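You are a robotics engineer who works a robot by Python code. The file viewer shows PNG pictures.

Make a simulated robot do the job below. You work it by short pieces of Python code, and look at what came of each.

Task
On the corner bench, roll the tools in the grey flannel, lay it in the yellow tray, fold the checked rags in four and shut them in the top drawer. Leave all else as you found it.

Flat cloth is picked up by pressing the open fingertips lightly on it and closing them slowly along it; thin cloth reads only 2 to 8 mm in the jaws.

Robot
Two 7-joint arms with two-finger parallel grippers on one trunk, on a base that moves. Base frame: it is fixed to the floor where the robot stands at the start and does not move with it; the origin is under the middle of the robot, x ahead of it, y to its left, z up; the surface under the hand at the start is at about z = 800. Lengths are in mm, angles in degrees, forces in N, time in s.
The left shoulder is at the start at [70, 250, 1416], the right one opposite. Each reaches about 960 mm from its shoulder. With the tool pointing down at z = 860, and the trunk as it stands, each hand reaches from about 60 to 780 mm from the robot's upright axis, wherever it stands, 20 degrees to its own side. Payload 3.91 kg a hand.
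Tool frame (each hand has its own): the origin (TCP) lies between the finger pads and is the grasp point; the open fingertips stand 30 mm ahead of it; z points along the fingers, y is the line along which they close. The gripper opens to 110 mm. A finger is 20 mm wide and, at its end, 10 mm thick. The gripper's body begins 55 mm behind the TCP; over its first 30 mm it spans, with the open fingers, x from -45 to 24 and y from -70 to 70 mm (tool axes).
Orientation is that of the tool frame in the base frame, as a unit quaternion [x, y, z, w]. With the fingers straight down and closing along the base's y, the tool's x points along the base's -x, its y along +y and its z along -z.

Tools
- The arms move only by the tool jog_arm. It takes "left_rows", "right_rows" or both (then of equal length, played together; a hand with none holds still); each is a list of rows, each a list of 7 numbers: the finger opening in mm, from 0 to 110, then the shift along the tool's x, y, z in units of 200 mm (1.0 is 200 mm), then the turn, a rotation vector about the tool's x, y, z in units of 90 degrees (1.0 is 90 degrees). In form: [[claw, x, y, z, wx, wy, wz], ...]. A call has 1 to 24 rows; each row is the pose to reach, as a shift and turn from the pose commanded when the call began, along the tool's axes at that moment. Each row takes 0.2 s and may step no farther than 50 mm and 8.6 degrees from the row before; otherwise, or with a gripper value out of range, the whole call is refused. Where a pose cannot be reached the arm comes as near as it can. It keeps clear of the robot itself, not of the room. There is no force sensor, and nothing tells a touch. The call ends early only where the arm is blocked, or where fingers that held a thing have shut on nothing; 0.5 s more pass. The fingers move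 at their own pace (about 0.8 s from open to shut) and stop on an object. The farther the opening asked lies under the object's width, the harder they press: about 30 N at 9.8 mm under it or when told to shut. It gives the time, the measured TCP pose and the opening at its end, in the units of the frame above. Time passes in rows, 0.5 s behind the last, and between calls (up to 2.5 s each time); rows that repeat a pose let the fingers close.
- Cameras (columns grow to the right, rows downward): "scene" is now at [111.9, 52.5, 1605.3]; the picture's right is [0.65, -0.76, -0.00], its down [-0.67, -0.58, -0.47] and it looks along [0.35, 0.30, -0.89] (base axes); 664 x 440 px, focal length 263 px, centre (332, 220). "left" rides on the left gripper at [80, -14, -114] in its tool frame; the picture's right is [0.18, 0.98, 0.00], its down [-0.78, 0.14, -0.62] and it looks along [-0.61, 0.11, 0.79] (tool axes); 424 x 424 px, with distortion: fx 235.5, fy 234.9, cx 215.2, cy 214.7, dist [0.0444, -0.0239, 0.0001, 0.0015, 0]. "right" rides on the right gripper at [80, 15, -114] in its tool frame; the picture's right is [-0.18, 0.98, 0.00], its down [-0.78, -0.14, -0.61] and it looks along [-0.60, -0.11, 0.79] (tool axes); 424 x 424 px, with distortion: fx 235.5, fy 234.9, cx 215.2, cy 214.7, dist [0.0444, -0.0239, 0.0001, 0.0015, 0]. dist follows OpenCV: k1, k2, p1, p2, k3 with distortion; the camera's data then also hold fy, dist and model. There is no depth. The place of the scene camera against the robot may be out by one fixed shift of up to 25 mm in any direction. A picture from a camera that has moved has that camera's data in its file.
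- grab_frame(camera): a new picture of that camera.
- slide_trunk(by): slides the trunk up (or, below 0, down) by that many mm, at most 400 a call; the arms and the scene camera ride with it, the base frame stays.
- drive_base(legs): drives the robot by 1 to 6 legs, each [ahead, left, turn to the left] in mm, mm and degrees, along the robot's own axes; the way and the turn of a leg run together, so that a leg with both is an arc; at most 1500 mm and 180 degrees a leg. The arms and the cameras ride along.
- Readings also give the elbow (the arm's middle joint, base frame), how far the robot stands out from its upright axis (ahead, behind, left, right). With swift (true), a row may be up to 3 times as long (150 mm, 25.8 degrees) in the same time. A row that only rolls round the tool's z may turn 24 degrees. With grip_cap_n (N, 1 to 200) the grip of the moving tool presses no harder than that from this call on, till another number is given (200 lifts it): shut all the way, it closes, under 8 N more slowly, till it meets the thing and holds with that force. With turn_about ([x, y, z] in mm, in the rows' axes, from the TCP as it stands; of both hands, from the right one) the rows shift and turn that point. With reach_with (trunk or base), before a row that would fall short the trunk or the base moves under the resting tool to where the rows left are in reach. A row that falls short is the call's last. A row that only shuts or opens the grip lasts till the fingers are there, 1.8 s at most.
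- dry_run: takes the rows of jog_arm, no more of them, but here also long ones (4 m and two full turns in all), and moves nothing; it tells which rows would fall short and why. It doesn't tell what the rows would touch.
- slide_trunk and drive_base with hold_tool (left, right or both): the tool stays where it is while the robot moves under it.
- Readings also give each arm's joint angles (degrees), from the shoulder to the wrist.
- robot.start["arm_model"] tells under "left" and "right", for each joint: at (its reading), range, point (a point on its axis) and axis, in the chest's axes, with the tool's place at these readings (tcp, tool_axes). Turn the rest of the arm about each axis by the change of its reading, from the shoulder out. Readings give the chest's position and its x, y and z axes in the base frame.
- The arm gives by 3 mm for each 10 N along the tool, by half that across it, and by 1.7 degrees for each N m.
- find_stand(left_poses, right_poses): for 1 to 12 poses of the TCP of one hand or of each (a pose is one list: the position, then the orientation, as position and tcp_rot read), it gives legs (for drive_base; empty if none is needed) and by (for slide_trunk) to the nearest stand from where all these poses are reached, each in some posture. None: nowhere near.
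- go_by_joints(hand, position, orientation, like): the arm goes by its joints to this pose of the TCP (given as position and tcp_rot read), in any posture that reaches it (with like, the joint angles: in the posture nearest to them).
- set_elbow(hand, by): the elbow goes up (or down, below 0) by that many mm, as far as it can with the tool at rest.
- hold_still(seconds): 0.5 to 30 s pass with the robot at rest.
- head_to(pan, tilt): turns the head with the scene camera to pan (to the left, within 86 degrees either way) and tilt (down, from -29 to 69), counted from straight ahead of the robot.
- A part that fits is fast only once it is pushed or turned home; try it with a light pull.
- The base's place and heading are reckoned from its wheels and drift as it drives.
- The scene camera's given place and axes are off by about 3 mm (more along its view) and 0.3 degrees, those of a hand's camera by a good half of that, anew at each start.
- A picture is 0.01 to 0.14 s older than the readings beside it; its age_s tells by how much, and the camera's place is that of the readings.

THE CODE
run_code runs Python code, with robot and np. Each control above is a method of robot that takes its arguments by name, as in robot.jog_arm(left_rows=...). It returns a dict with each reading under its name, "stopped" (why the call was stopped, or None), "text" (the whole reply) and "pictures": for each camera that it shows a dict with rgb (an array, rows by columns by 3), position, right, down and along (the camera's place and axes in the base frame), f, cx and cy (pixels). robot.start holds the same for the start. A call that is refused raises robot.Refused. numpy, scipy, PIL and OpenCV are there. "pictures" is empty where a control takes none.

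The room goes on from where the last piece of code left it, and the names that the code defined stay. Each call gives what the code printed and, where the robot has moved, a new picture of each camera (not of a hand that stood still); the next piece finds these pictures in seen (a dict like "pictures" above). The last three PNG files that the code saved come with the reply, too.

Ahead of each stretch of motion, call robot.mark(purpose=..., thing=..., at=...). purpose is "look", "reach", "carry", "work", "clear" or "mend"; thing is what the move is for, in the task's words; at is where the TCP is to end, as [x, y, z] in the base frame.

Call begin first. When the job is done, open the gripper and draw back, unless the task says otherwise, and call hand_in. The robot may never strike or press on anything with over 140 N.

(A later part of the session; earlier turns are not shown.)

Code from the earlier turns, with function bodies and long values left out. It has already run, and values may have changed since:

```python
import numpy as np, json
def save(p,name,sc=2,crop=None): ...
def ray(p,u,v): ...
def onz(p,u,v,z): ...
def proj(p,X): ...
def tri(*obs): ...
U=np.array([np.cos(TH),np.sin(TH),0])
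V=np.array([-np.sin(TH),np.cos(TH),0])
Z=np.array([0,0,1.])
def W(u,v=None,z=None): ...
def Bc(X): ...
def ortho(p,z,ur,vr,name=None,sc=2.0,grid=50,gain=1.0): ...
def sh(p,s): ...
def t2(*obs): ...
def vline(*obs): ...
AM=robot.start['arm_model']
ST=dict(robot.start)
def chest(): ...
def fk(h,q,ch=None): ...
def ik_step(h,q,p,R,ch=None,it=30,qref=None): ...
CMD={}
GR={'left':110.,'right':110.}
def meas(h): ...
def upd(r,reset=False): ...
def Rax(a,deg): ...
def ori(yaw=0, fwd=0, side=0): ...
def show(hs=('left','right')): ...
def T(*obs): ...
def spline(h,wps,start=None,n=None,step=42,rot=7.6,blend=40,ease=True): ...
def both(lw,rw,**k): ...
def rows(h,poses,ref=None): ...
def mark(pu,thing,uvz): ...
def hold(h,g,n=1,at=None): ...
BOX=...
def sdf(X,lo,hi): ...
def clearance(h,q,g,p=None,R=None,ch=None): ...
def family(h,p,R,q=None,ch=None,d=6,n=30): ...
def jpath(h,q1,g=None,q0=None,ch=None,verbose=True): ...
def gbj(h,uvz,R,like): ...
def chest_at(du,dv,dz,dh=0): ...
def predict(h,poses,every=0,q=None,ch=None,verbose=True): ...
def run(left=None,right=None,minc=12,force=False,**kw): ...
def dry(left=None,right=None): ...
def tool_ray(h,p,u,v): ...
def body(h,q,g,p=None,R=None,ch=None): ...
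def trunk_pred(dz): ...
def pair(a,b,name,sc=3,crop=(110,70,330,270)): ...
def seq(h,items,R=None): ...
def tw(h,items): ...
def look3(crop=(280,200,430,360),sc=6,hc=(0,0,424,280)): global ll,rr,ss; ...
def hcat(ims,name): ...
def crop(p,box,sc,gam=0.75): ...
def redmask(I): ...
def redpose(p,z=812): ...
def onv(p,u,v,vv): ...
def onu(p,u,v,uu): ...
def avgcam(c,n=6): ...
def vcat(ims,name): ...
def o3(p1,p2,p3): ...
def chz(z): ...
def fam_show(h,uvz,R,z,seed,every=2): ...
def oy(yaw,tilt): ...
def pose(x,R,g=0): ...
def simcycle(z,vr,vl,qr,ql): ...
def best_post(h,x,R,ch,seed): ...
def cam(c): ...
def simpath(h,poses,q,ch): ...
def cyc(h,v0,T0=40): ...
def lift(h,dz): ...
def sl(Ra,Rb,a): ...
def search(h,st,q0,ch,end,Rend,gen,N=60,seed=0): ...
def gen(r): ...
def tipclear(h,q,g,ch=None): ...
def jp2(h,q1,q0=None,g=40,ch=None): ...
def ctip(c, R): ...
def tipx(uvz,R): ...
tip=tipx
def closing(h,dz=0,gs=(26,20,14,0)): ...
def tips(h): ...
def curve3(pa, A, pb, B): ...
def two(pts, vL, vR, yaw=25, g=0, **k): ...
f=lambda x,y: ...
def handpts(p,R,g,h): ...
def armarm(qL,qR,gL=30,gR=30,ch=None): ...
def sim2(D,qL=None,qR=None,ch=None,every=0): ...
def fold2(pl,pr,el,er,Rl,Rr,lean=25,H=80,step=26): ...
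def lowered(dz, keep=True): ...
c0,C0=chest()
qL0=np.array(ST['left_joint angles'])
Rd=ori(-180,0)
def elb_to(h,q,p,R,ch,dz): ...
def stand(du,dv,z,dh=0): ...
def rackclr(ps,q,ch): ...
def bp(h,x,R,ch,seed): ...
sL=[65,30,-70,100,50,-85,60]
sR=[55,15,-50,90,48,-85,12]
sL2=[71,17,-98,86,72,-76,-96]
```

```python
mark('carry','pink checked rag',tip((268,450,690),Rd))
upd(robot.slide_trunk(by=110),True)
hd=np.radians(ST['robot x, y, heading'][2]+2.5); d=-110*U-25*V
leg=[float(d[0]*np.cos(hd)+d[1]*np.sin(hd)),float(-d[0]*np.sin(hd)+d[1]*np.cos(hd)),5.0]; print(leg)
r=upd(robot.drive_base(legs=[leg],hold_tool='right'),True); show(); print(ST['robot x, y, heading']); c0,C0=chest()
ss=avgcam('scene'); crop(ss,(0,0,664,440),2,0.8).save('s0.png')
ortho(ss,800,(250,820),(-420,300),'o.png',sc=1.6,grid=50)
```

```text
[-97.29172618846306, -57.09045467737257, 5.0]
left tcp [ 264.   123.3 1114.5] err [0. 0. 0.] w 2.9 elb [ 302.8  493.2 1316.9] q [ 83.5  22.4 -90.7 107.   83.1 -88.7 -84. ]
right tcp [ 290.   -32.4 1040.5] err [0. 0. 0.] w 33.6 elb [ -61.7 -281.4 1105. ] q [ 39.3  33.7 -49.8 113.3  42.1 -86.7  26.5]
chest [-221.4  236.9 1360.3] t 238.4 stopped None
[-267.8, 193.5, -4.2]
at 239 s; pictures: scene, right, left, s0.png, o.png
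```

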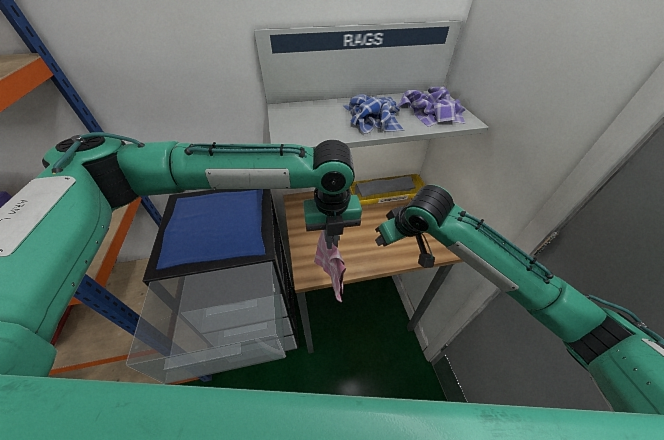

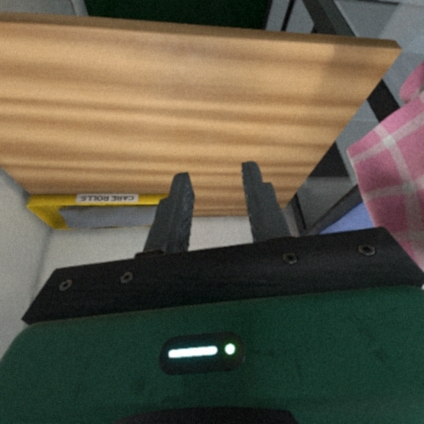

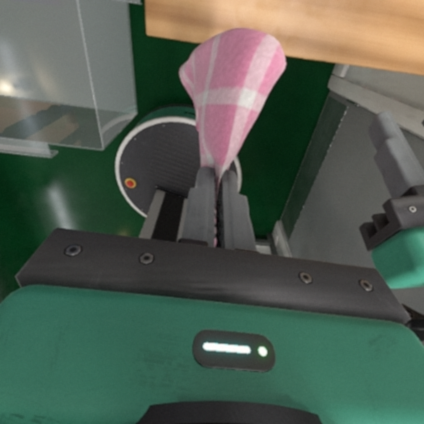

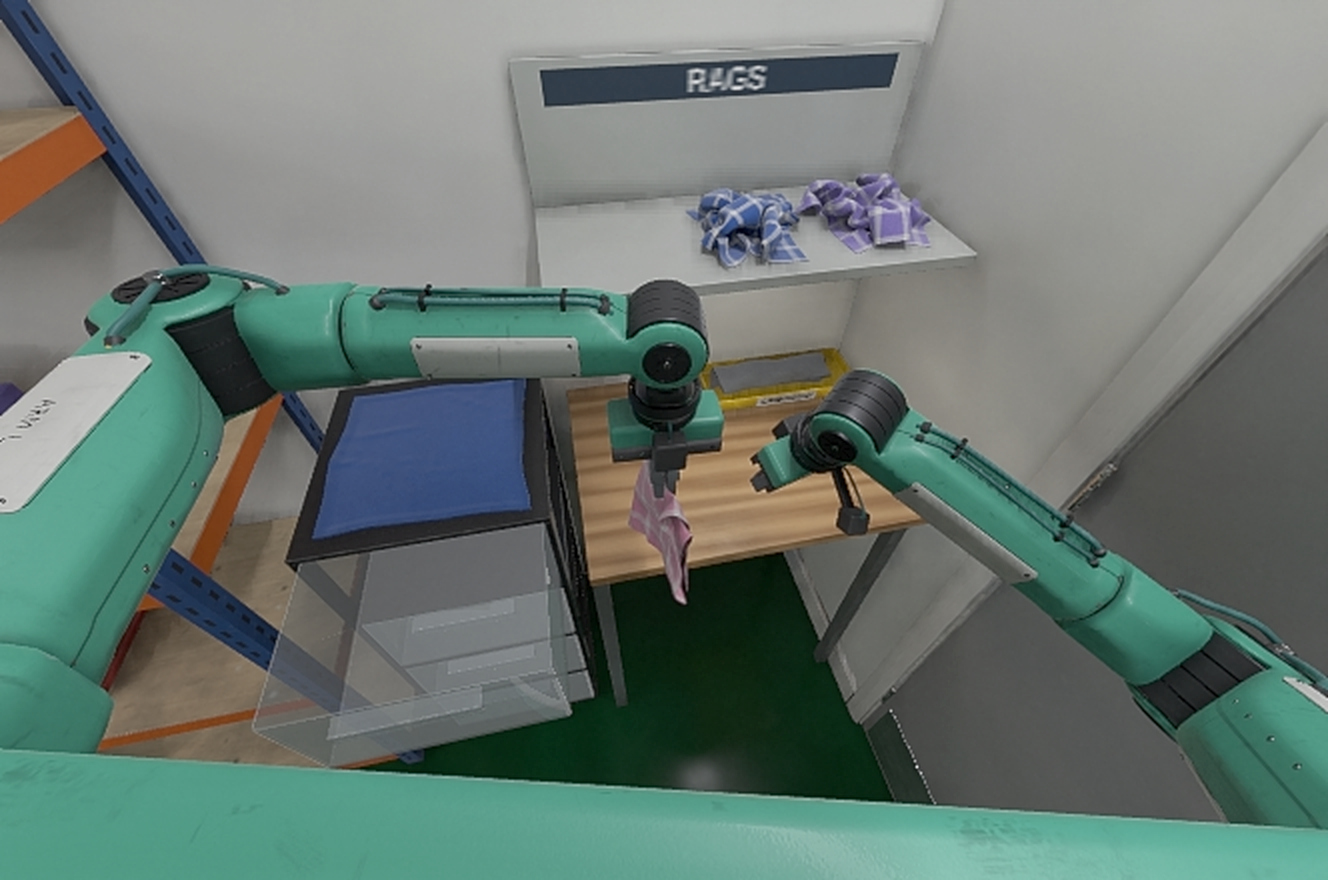

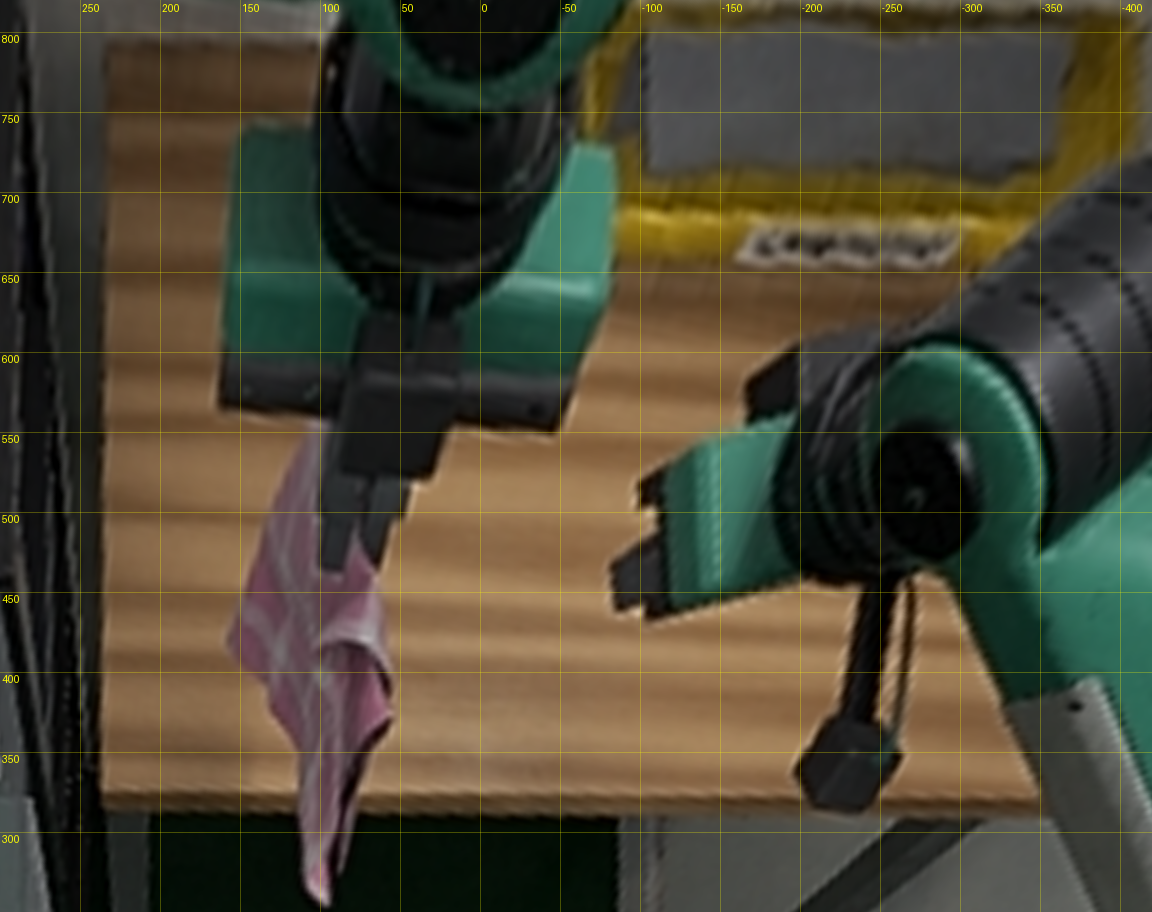

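```python
ll=avgcam('left'); ss=avgcam('scene',10)
crop(ss,(115,245,315,395),6,0.8).save('s0.png'); crop(ll,(0,0,200,200),5,0.8).save('a.png')
rr=avgcam('right'); crop(rr,(300,20,424,290),4,0.8).save('b.png')
```

```text
at 239 s; pictures: s0.png, a.png, b.png
```

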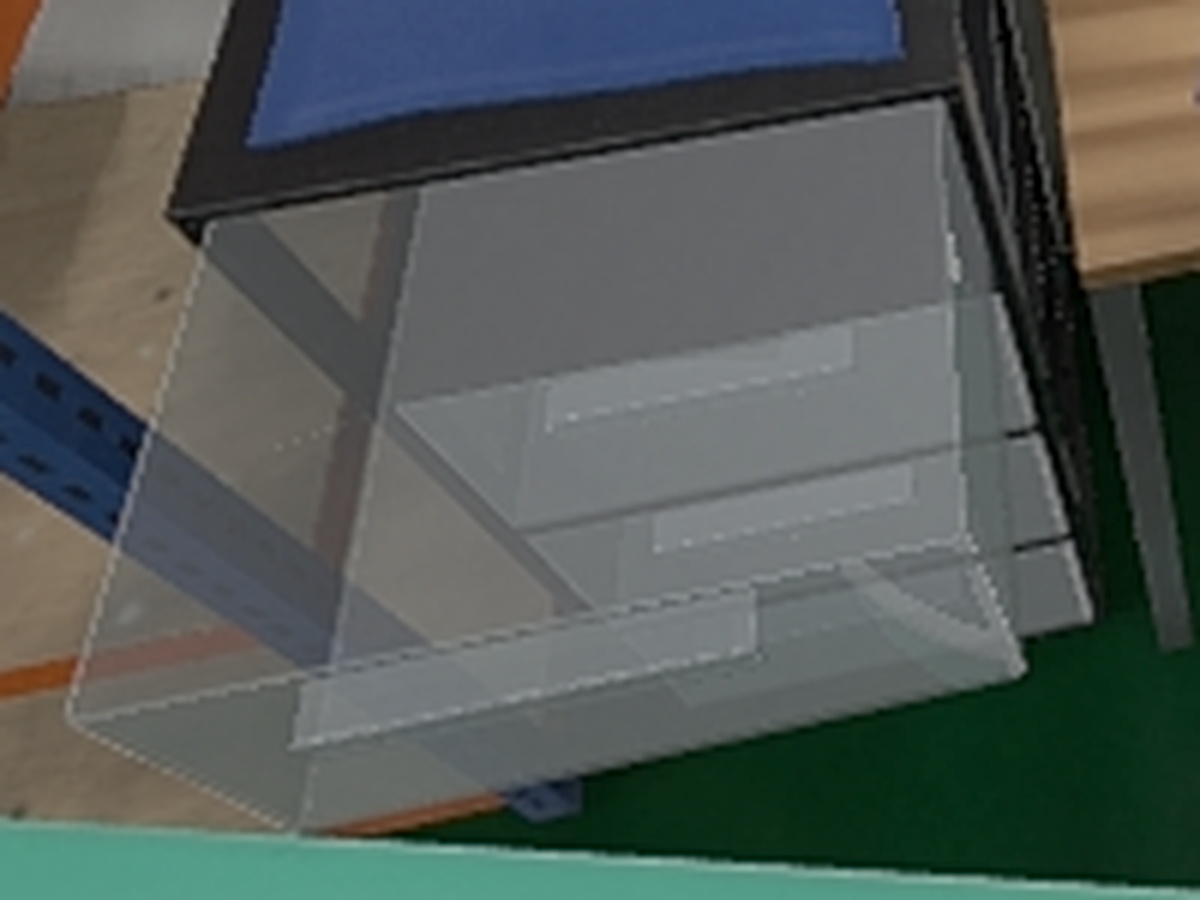

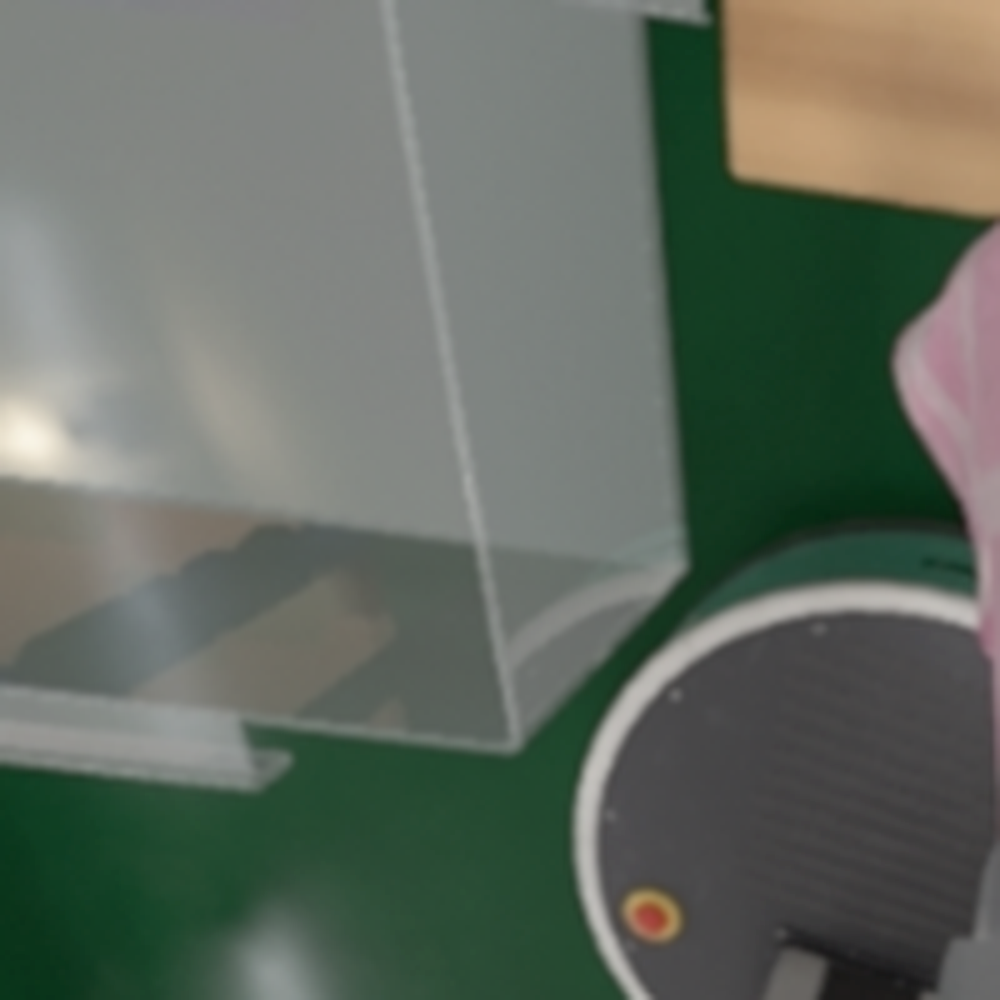

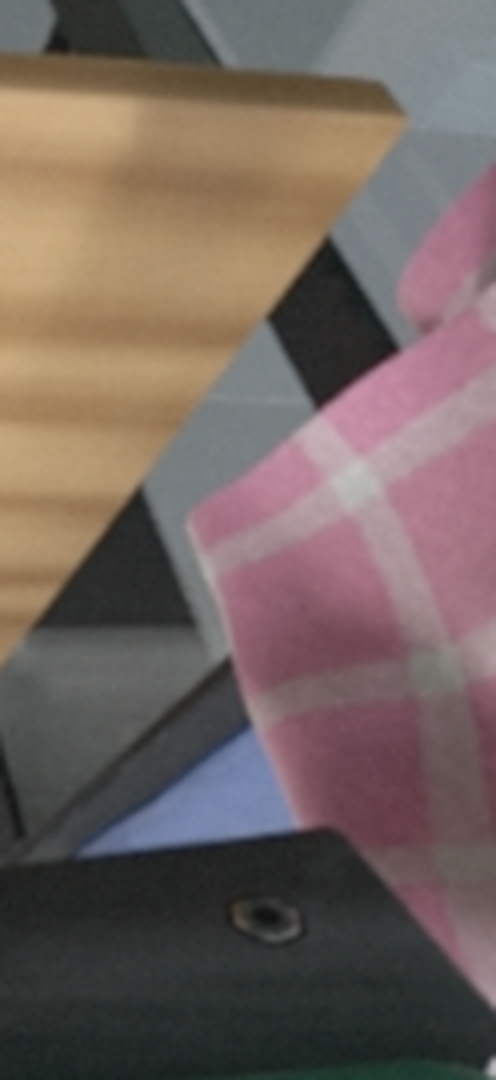

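```python
f=lambda x,y:(115+x/6,245+y/6)
print('rim FR',T((ll,515/5,750/5),(ss,*f(968,540))),'floor FR',T((ll,688/5,567/5),(ss,*f(1025,672))))
for p_ in ((70,717),(968,540),(205,232),(943,105)): print('rim',Bc(onz(ss,*f(*p_),872)))
for p_ in ((168,214),(958,88)): print('cab top',Bc(onz(ss,*f(*p_),885)))
print('floor by u=172',Bc(onu(ss,*f(1025,672),172)),Bc(onu(ss,*f(298,833),172)))
print('bench corner L',Bc(onz(ll,733/5,178/5,802)))
crop(ss,(305,215,365,310),10,0.7).save('s0.png')
print('tips',tips('left'))
print('low corner',Bc(onv(ss,341,301.5,120)),Bc(onv(ss,341,301.5,135)))
```

```text
rim FR (array([170.9, 295.1, 861.2]), [1.5, 1.5]) floor FR (array([173.4, 294. , 655.3]), [4.0, 4.0])
rim [174.3 653.7 872. ]
rim [167.4 295.1 872. ]
rim [397.2 655.1 872. ]
rim [395.  292.2 872. ]
cab top [402.4 667.  885. ]
cab top [394.8 282.3 885. ]
floor by u=172 [225.5 258.6 664.4] [293.7 609.4 673.5]
bench corner L [324.2 226.6 802. ]
tips [ 264.   123.2 1084.5]
low corner [205.2  82.4 949.5] [ 158.3  106.8 1059.8]
at 239 s; pictures: s0.png
```

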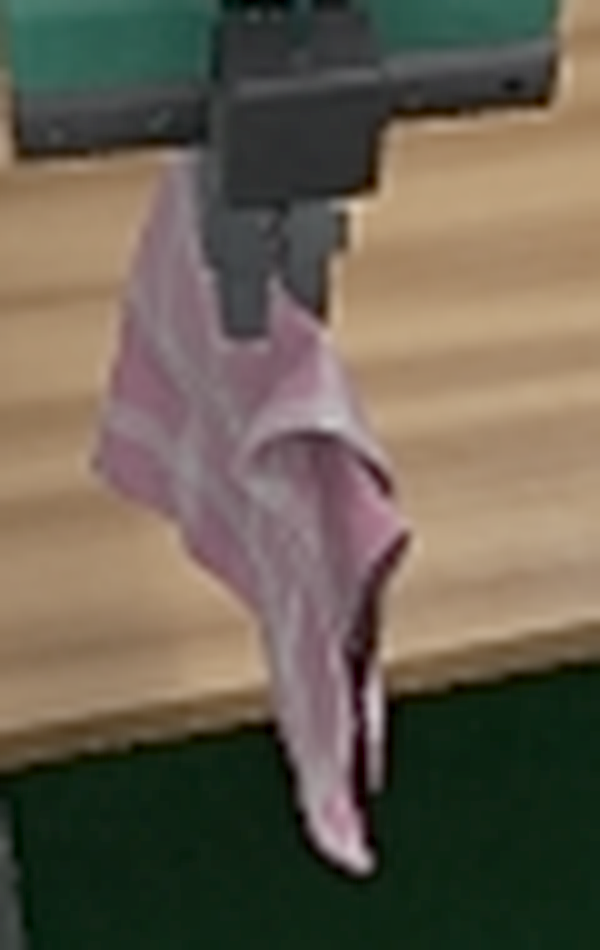

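```python
BOX['drFloor']=((170,286,600),(780,652,660))
def Rdr(lean,yaw=-180,fwd=6): return ori(yaw,fwd,lean)
GR['left']=0
wps=[((268,250,1045),Rdr(5),0),((272,400,1025),Rdr(12),0),((272,590,900),Rdr(20),0),((272,615,850),Rdr(20),0)]
ps=spline('left',tw('left',wps),step=38)
ps2=spline('left',tw('left',[((272,615,812),Rdr(20),0),((272,592,778),Rdr(22),0),((272,490,690),Rdr(25),0),((272,482,676),Rdr(25),0)]),start=ps[-1],step=22)
c,e,q=predict('left',ps,every=3); predict('left',ps2,q=q,every=2)
```

```text
left 2 tcp [ 264.6  215.2 1085.1] elb [ 289.7  567.9 1314.7] q [ 83.  34. -95. 118.  76. -89. -81.] (110.8, 'upper', 'rack')
  left 5 tcp [ 267.   324.2 1063.9] elb [ 251.5  658.7 1319.7] q [  82.   48. -100.  125.   71.  -89.  -86.] (47.0, 'upper', 'rack')
  left 8 tcp [ 268.9  427.8 1031.1] elb [ 195.   734.2 1321.9] q [  81.   61. -105.  128.   64.  -87.  -95.] (69.2, 'upper', 'rack')
  left 11 tcp [268.9 520.  968.6] elb [ 144.7  777.7 1316.6] q [  75.   70. -111.  124.   54.  -80. -102.] (107.1, 'fore', 'rack')
  left 14 tcp [268.9 597.3 893. ] elb [ 122.8  791.4 1306.1] q [  69.   73. -116.  115.   47.  -69. -106.] (63.4, 'body', 'drF')
 pred left 16 rows; worst (43.9, 'upper', 'rack', 6) ikerr 0 jmargin (16, 4) j2min 25 elb v 508..792 end elb [ 124.4  789.6 1301.8] q [  68.   73. -117.  113.   46.  -67. -106.]
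  left 1 tcp [268.9 603.2 844.9] elb [ 138.1  776.8 1285.8] q [  65.   69. -117.  108.   44.  -64. -104.] (36.9, 'body', 'drL')
  left 3 tcp [268.9 582.6 809.7] elb [ 162.9  749.2 1258.7] q [  62.   63. -118.  104.   43.  -65.  -99.] (27.0, 'body', 'drL')
  left 5 tcp [268.9 552.1 781.1] elb [ 183.1  718.3 1231.7] q [  59.   56. -118.  100.   42.  -66.  -96.] (34.7, 'cam', 'cab')
  left 7 tcp [268.9 520.2 753.7] elb [ 198.   685.1 1204.7] q [  57.   50. -117.   95.   43.  -67.  -93.] (30.5, 'wrist', 'drF')
  left 9 tcp [268.9 488.3 726.4] elb [ 207.6  650.  1178. ] q [  54.   44. -117.   90.   43.  -68.  -91.] (16.4, 'wrist', 'drF')
  left 11 tcp [268.9 469.4 703. ] elb [ 209.6  625.6 1158.4] q [  52.   39. -116.   85.   44.  -67.  -91.] (11.6, 'wrist', 'drF')
 pred left 12 rows; worst (11.6, 'wrist', 'drF', 11) ikerr 0 jmargin (29, 3) j2min 39 elb v 626..785 end elb [ 209.6  625.6 1158.4] q [  52.   39. -116.   85.   44.  -67.  -91.]
at 239 s; pictures: none, as the robot has not moved
```

```python
def Rdr(lean,yaw=-180,fwd=2): return ori(yaw,fwd,lean)
wps=[((268,250,1045),Rdr(5),0),((271,400,1025),Rdr(12),0),((271,585,900),Rdr(20),0),((271,612,835),Rdr(20),0)]
mark('carry','pink checked rag',tip((271,482,676),Rdr(22)))
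run(left=spline('left',tw('left',wps),step=36))
look3((115,225,315,395),6,(0,0,424,300))
```

```text
pred left 17 rows; worst (43.7, 'upper', 'rack', 6) ikerr 0 jmargin (18, 4) j2min 25 elb v 508..787 end elb [ 134.7  780.5 1291.6] q [  66.   70. -115.  109.   51.  -67. -108.]
dry: every row is in reach
left tcp [270.  601.3 864.1] err [ 0.  -0.4  0.9] w 2.9 elb [ 134.   783.9 1291. ] q [  65.8   70.2 -114.6  108.9   50.6  -67.7 -108.2]
chest [-222.9  239.1 1360.7] t 243.5 stopped None
at 244 s; pictures: scene, left, p.png, s0.png
```

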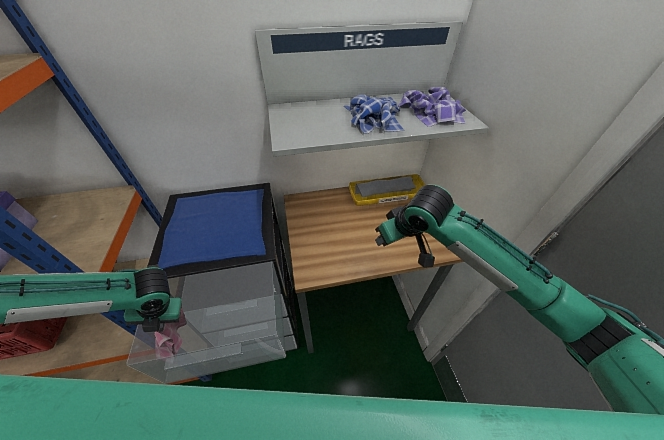

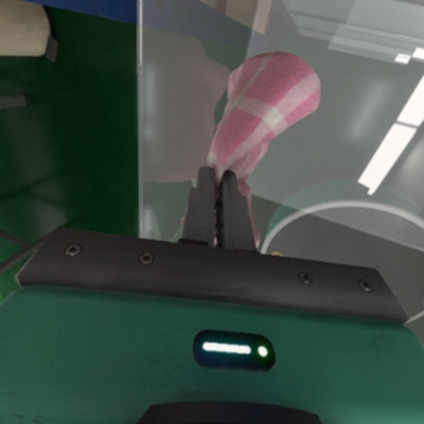

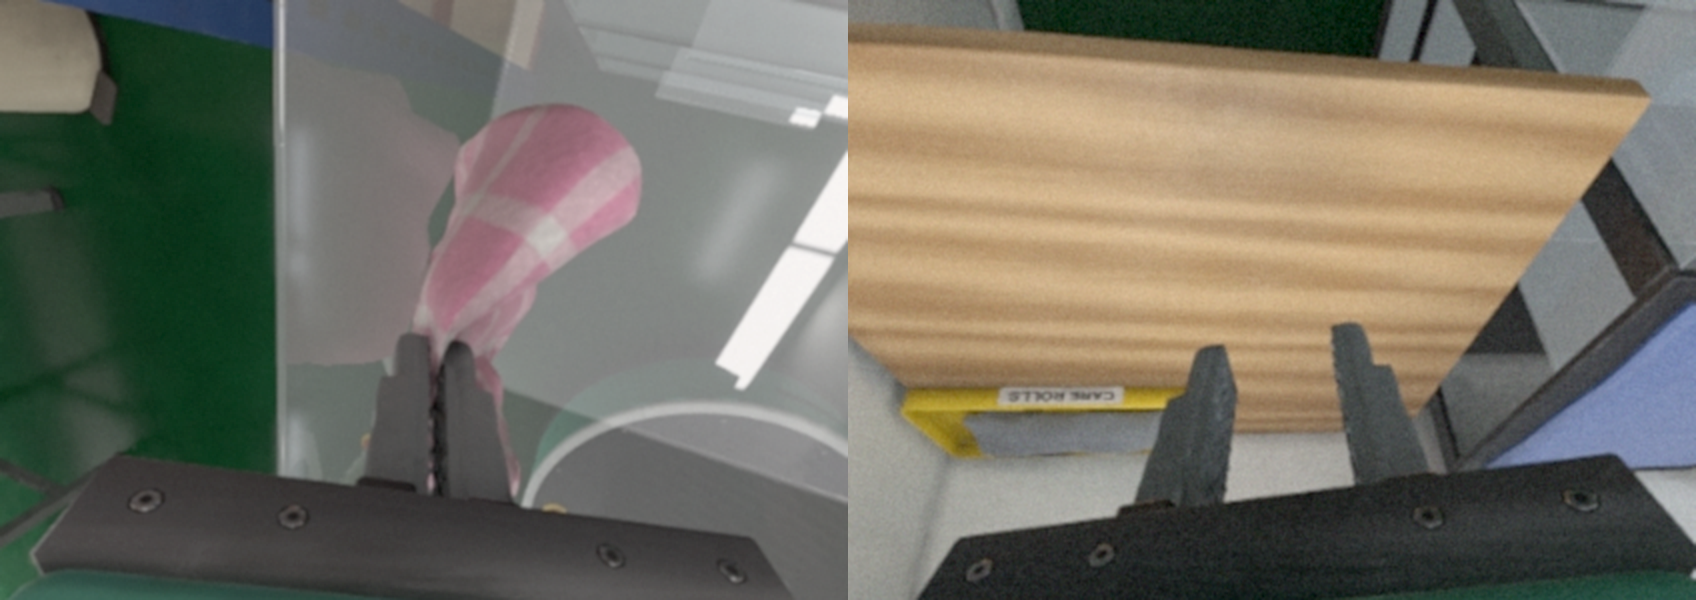

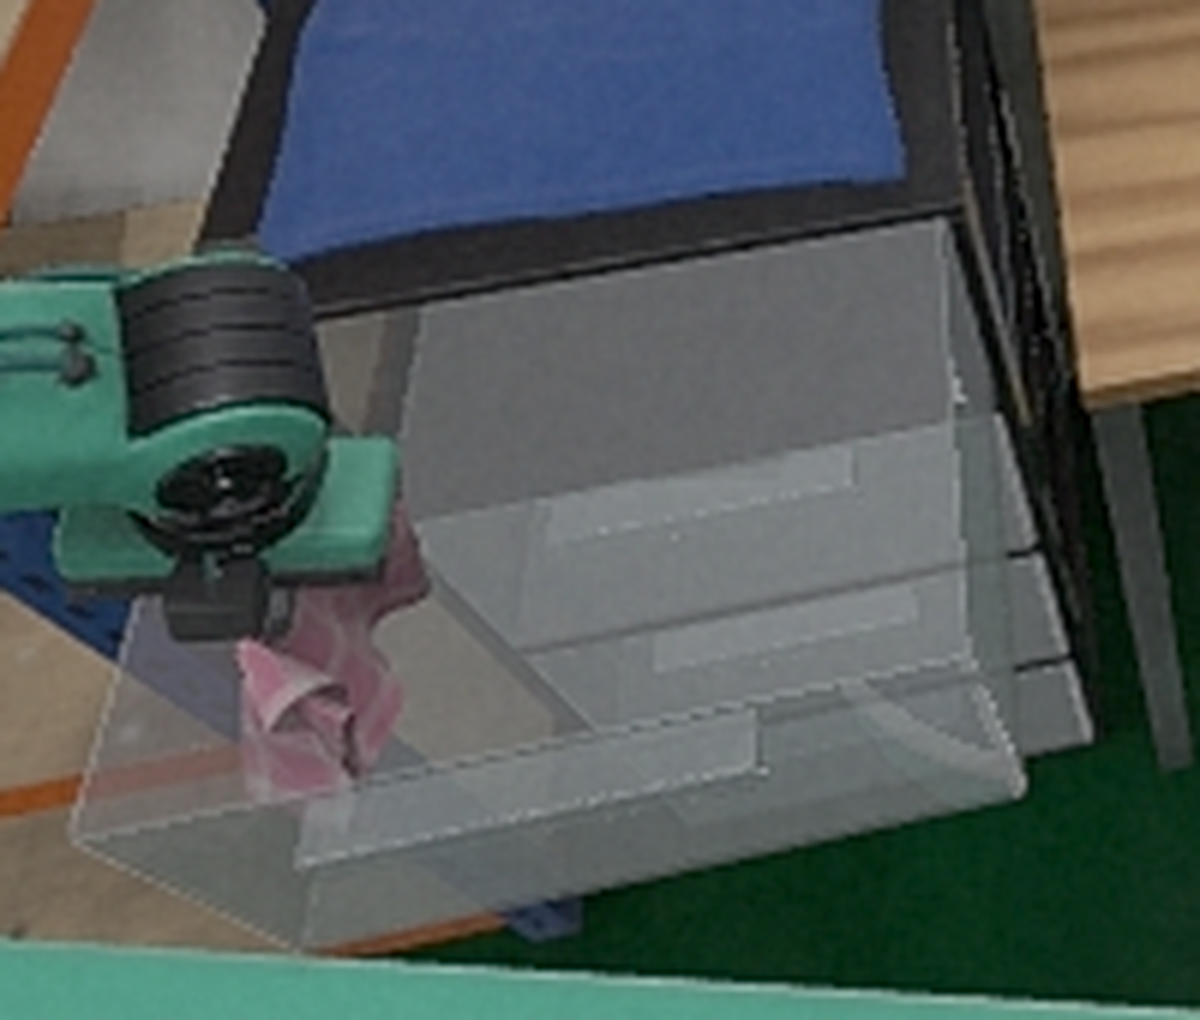

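```python
ll=avgcam('left'); crop(ll,(100,0,424,280),4,1.1).save('a.png')
for p_ in ((140,20),(140,120),(141,220)): print('rim',[Bc(onz(ll,*p_,z)) for z in (860,872)])
for p_ in ((257,3),(248,62)): print('floor/left wall',[Bc(onz(ll,*p_,z)) for z in (655,665,675)])
for p_ in ((255,198),(320,217),(420,247)): print('floor/front',[Bc(onz(ll,*p_,z)) for z in (655,665,675)])
print(Bc(ll['position']))
```

```text
rim [array([347. , 652.2, 860. ]), array([346.8, 644.3, 872. ])]
rim [array([303.7, 652.8, 860. ]), array([307.9, 644.8, 872. ])]
rim [array([232.5, 652.9, 860. ]), array([243.9, 644.8, 872. ])]
floor/left wall [array([384.1, 649.2, 655. ]), array([382.9, 646.8, 665. ]), array([381.7, 644.5, 675. ])]
floor/left wall [array([333.2, 644.9, 655. ]), array([333.6, 642.7, 665. ]), array([334. , 640.5, 675. ])]
floor/front [array([166.4, 587.9, 655. ]), array([171.9, 587.5, 665. ]), array([177.4, 587. , 675. ])]
floor/front [array([170. , 490.8, 655. ]), array([175.5, 493.4, 665. ]), array([180.9, 495.9, 675. ])]
floor/front [array([173.6, 361.7, 655. ]), array([178.9, 368.2, 665. ]), array([184.3, 374.8, 675. ])]
[345.4 573.8 978.4]
at 244 s; pictures: a.png
```

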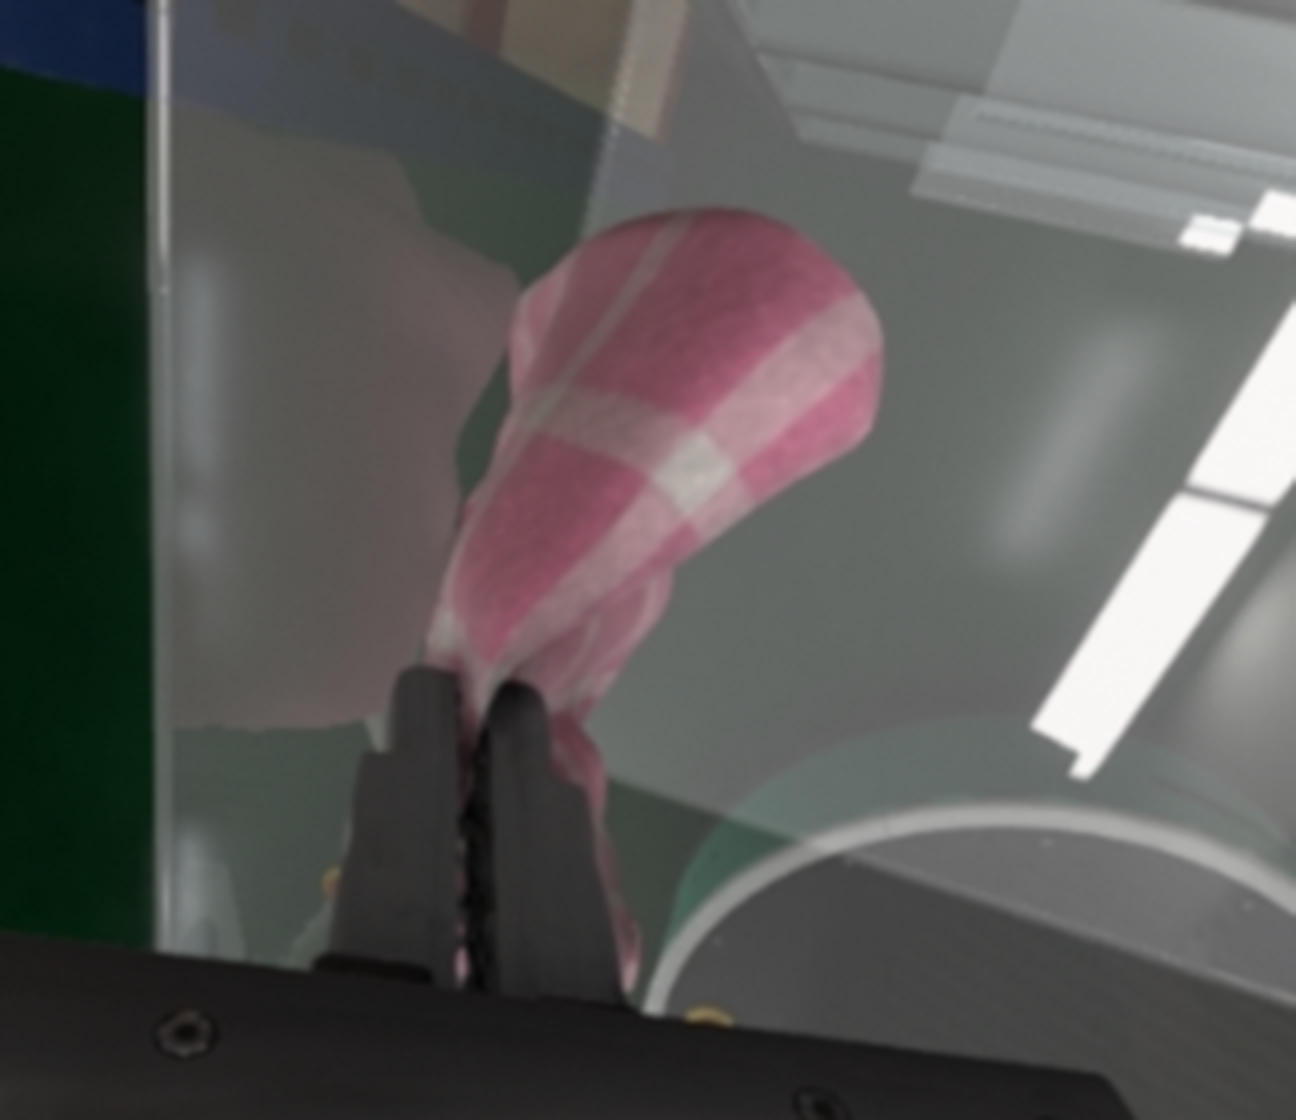

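```python
wps=[((271,606,810),Rdr(20),0),((271,572,775),Rdr(22),0),((271,492,712),Rdr(24),0),((271,474,697),Rdr(24),0)]
run(left=spline('left',tw('left',wps),step=20))
look3((115,225,315,395),6,(0,0,424,300))
```

```text
pred left 12 rows; worst (24.1, 'cam', 'cab', 6) ikerr 0 jmargin (32, 3) j2min 41 elb v 634..777 end elb [ 211.7  634.  1169.6] q [  54.   41. -114.   87.   49.  -69.  -95.]
dry: every row is in reach
left tcp [269.6 461.3 724.5] err [-0.4 -0.5  0.1] w 2.9 elb [ 211.2  635.4 1167.9] q [  53.7   40.9 -113.9   87.1   49.1  -69.   -94.7]
chest [-222.4  237.9 1360.2] t 246.8 stopped None
at 247 s; pictures: scene, left, p.png, s0.png
```

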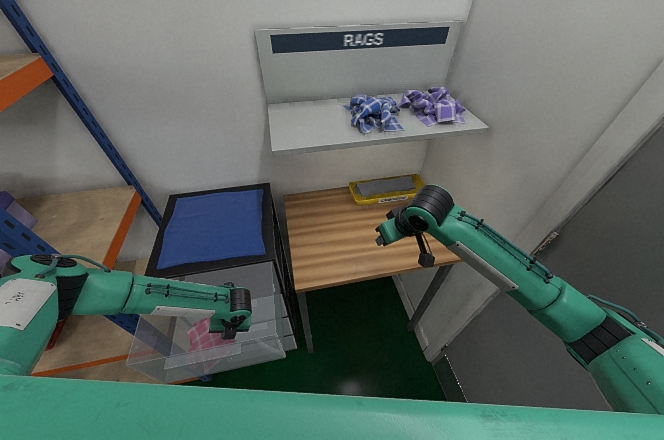

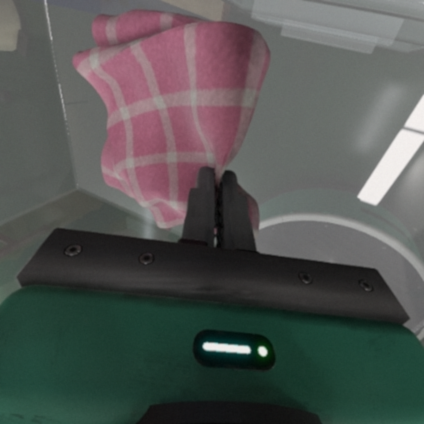

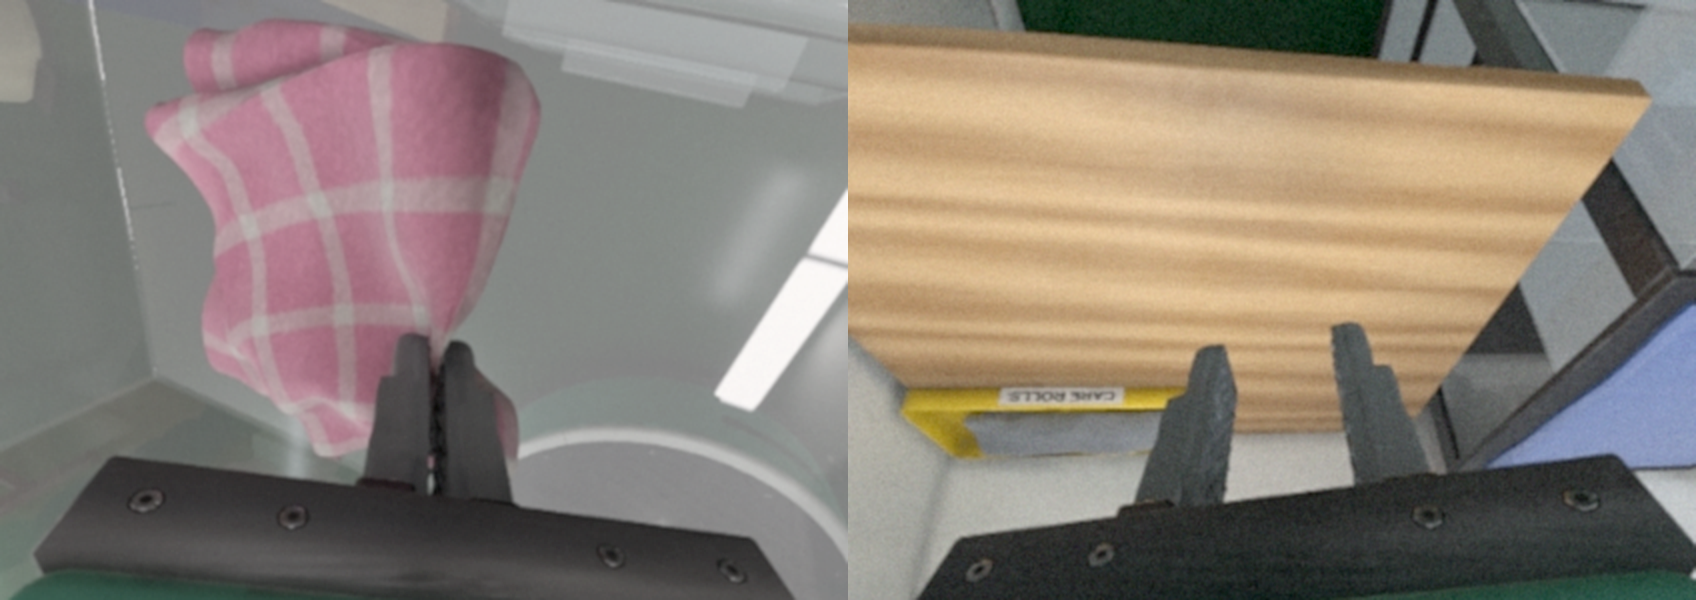

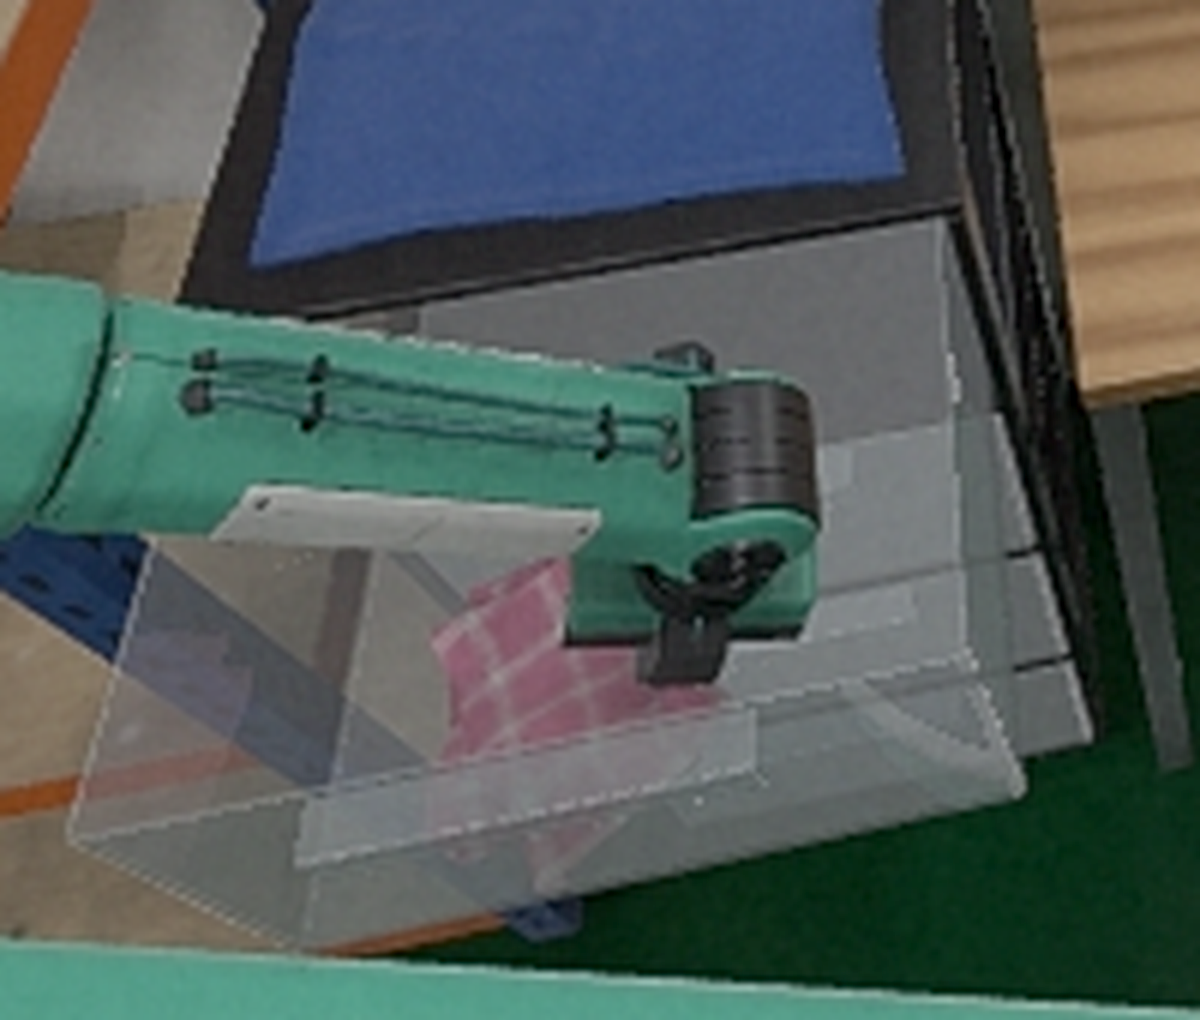

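```python
ll=avgcam('left'); ss=avgcam('scene',10)
f=lambda x,y:(115+x/6,225+y/6)
print('floor FL',T((ll,155/2,377/2),(ss,*f(298,953))),[Bc(onz(ll,77.5,188.5,z)) for z in (660,670,680)])
print('top corner',T((ll,147/2,118/2),(ss,*f(432,635))),'under corner',T((ll,188/2,35/2),(ss,*f(472,592))),'near corner',T((ll,320/2,455/2),(ss,*f(543,890))))
hcat([ortho(ll,675,(150,400),(420,660),sc=3,grid=20),ortho(ss,675,(150,400),(420,660),sc=3,grid=20,gain=1.3)],'b.png')
```

```text
floor FL (array([173.7, 657.9, 661.3]), [2.8, 2.8]) [array([172.5, 655.7, 660. ]), array([182.3, 642.8, 670. ]), array([192. , 629.8, 680. ])]
top corner (array([315.9, 609.4, 680.3]), [1.6, 1.6]) under corner (array([343.3, 597.2, 667.6]), [0.7, 0.7]) near corner (array([175.5, 537.2, 667.7]), [4.0, 4.0])
at 247 s; pictures: b.png
```

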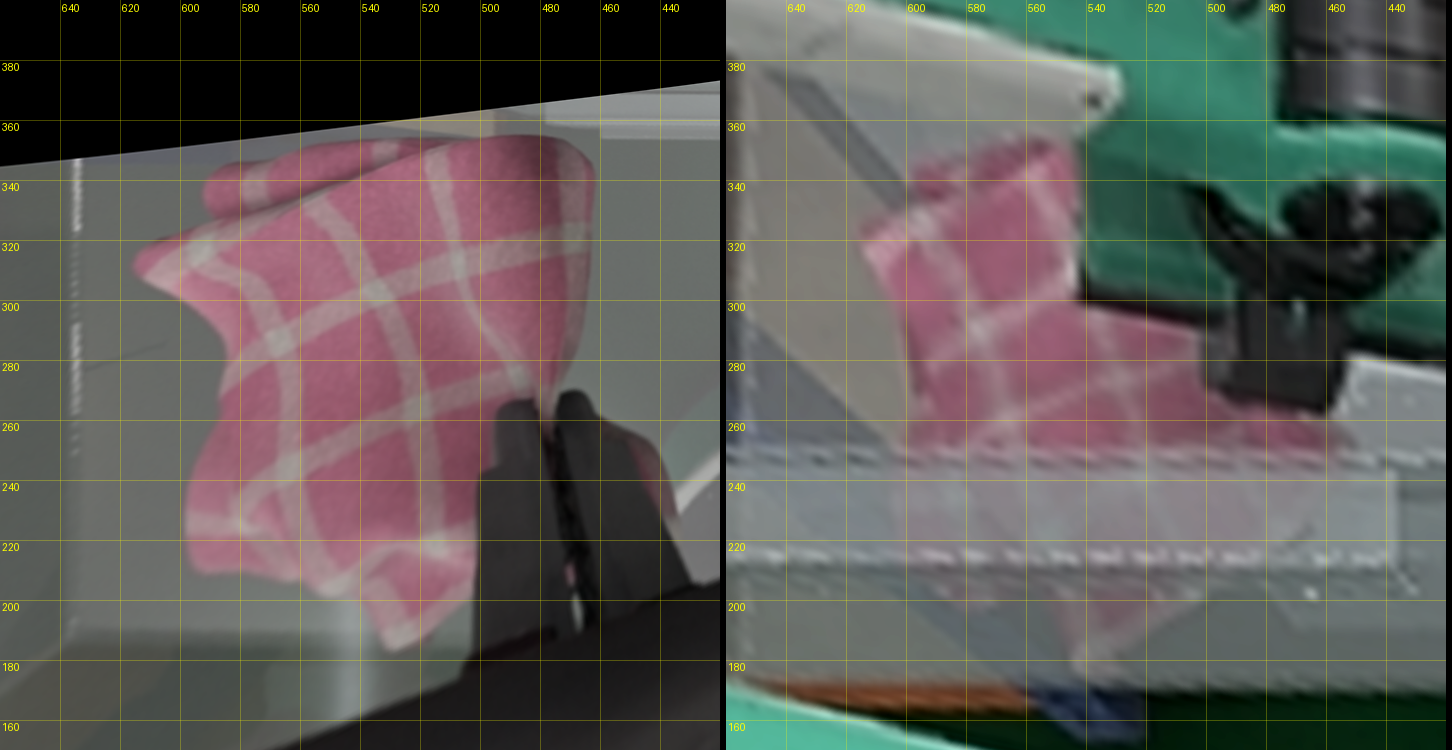

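```python
mark('clear','pink checked rag',tip((268,500,820),Rdr(5)))
R_=Rdr(24)
L=[pose((273,468,685),R_,0),pose((274,465,679),R_,0),pose((274,462,680),R_,18),pose((274,458,684),R_,36)]
L+=spline('left',tw('left',[((272,450,730),Rdr(20),40),((262,500,810),Rdr(4),40)]),start=L[-1],step=34)
run(left=L)
ll=avgcam('left'); ss=avgcam('scene',10); crop(ll,(40,0,380,260),4,1.0).save('a.png')
hcat([ortho(ll,672,(150,400),(400,660),sc=3,grid=20),ortho(ss,672,(150,400),(400,660),sc=3,grid=20,gain=1.3)],'b.png')
```

```text
pred left 10 rows; worst (15.3, 'wrist', 'drR', 3) ikerr 0 jmargin (33, 3) j2min 38 elb v 616..757 end elb [ 156.1  756.8 1263.4] q [  61.   64. -110.  109.   53.  -56. -104.]
dry: every row is in reach
left tcp [261.1 497.9 840. ] err [0.2 0.  0.1] w 40.3 elb [ 155.6  759.2 1262. ] q [  60.8   64.2 -110.   109.4   53.2  -56.4 -104. ]
chest [-222.5  238.4 1360.7] t 249.9 stopped None
at 250 s; pictures: scene, left, a.png, b.png
```

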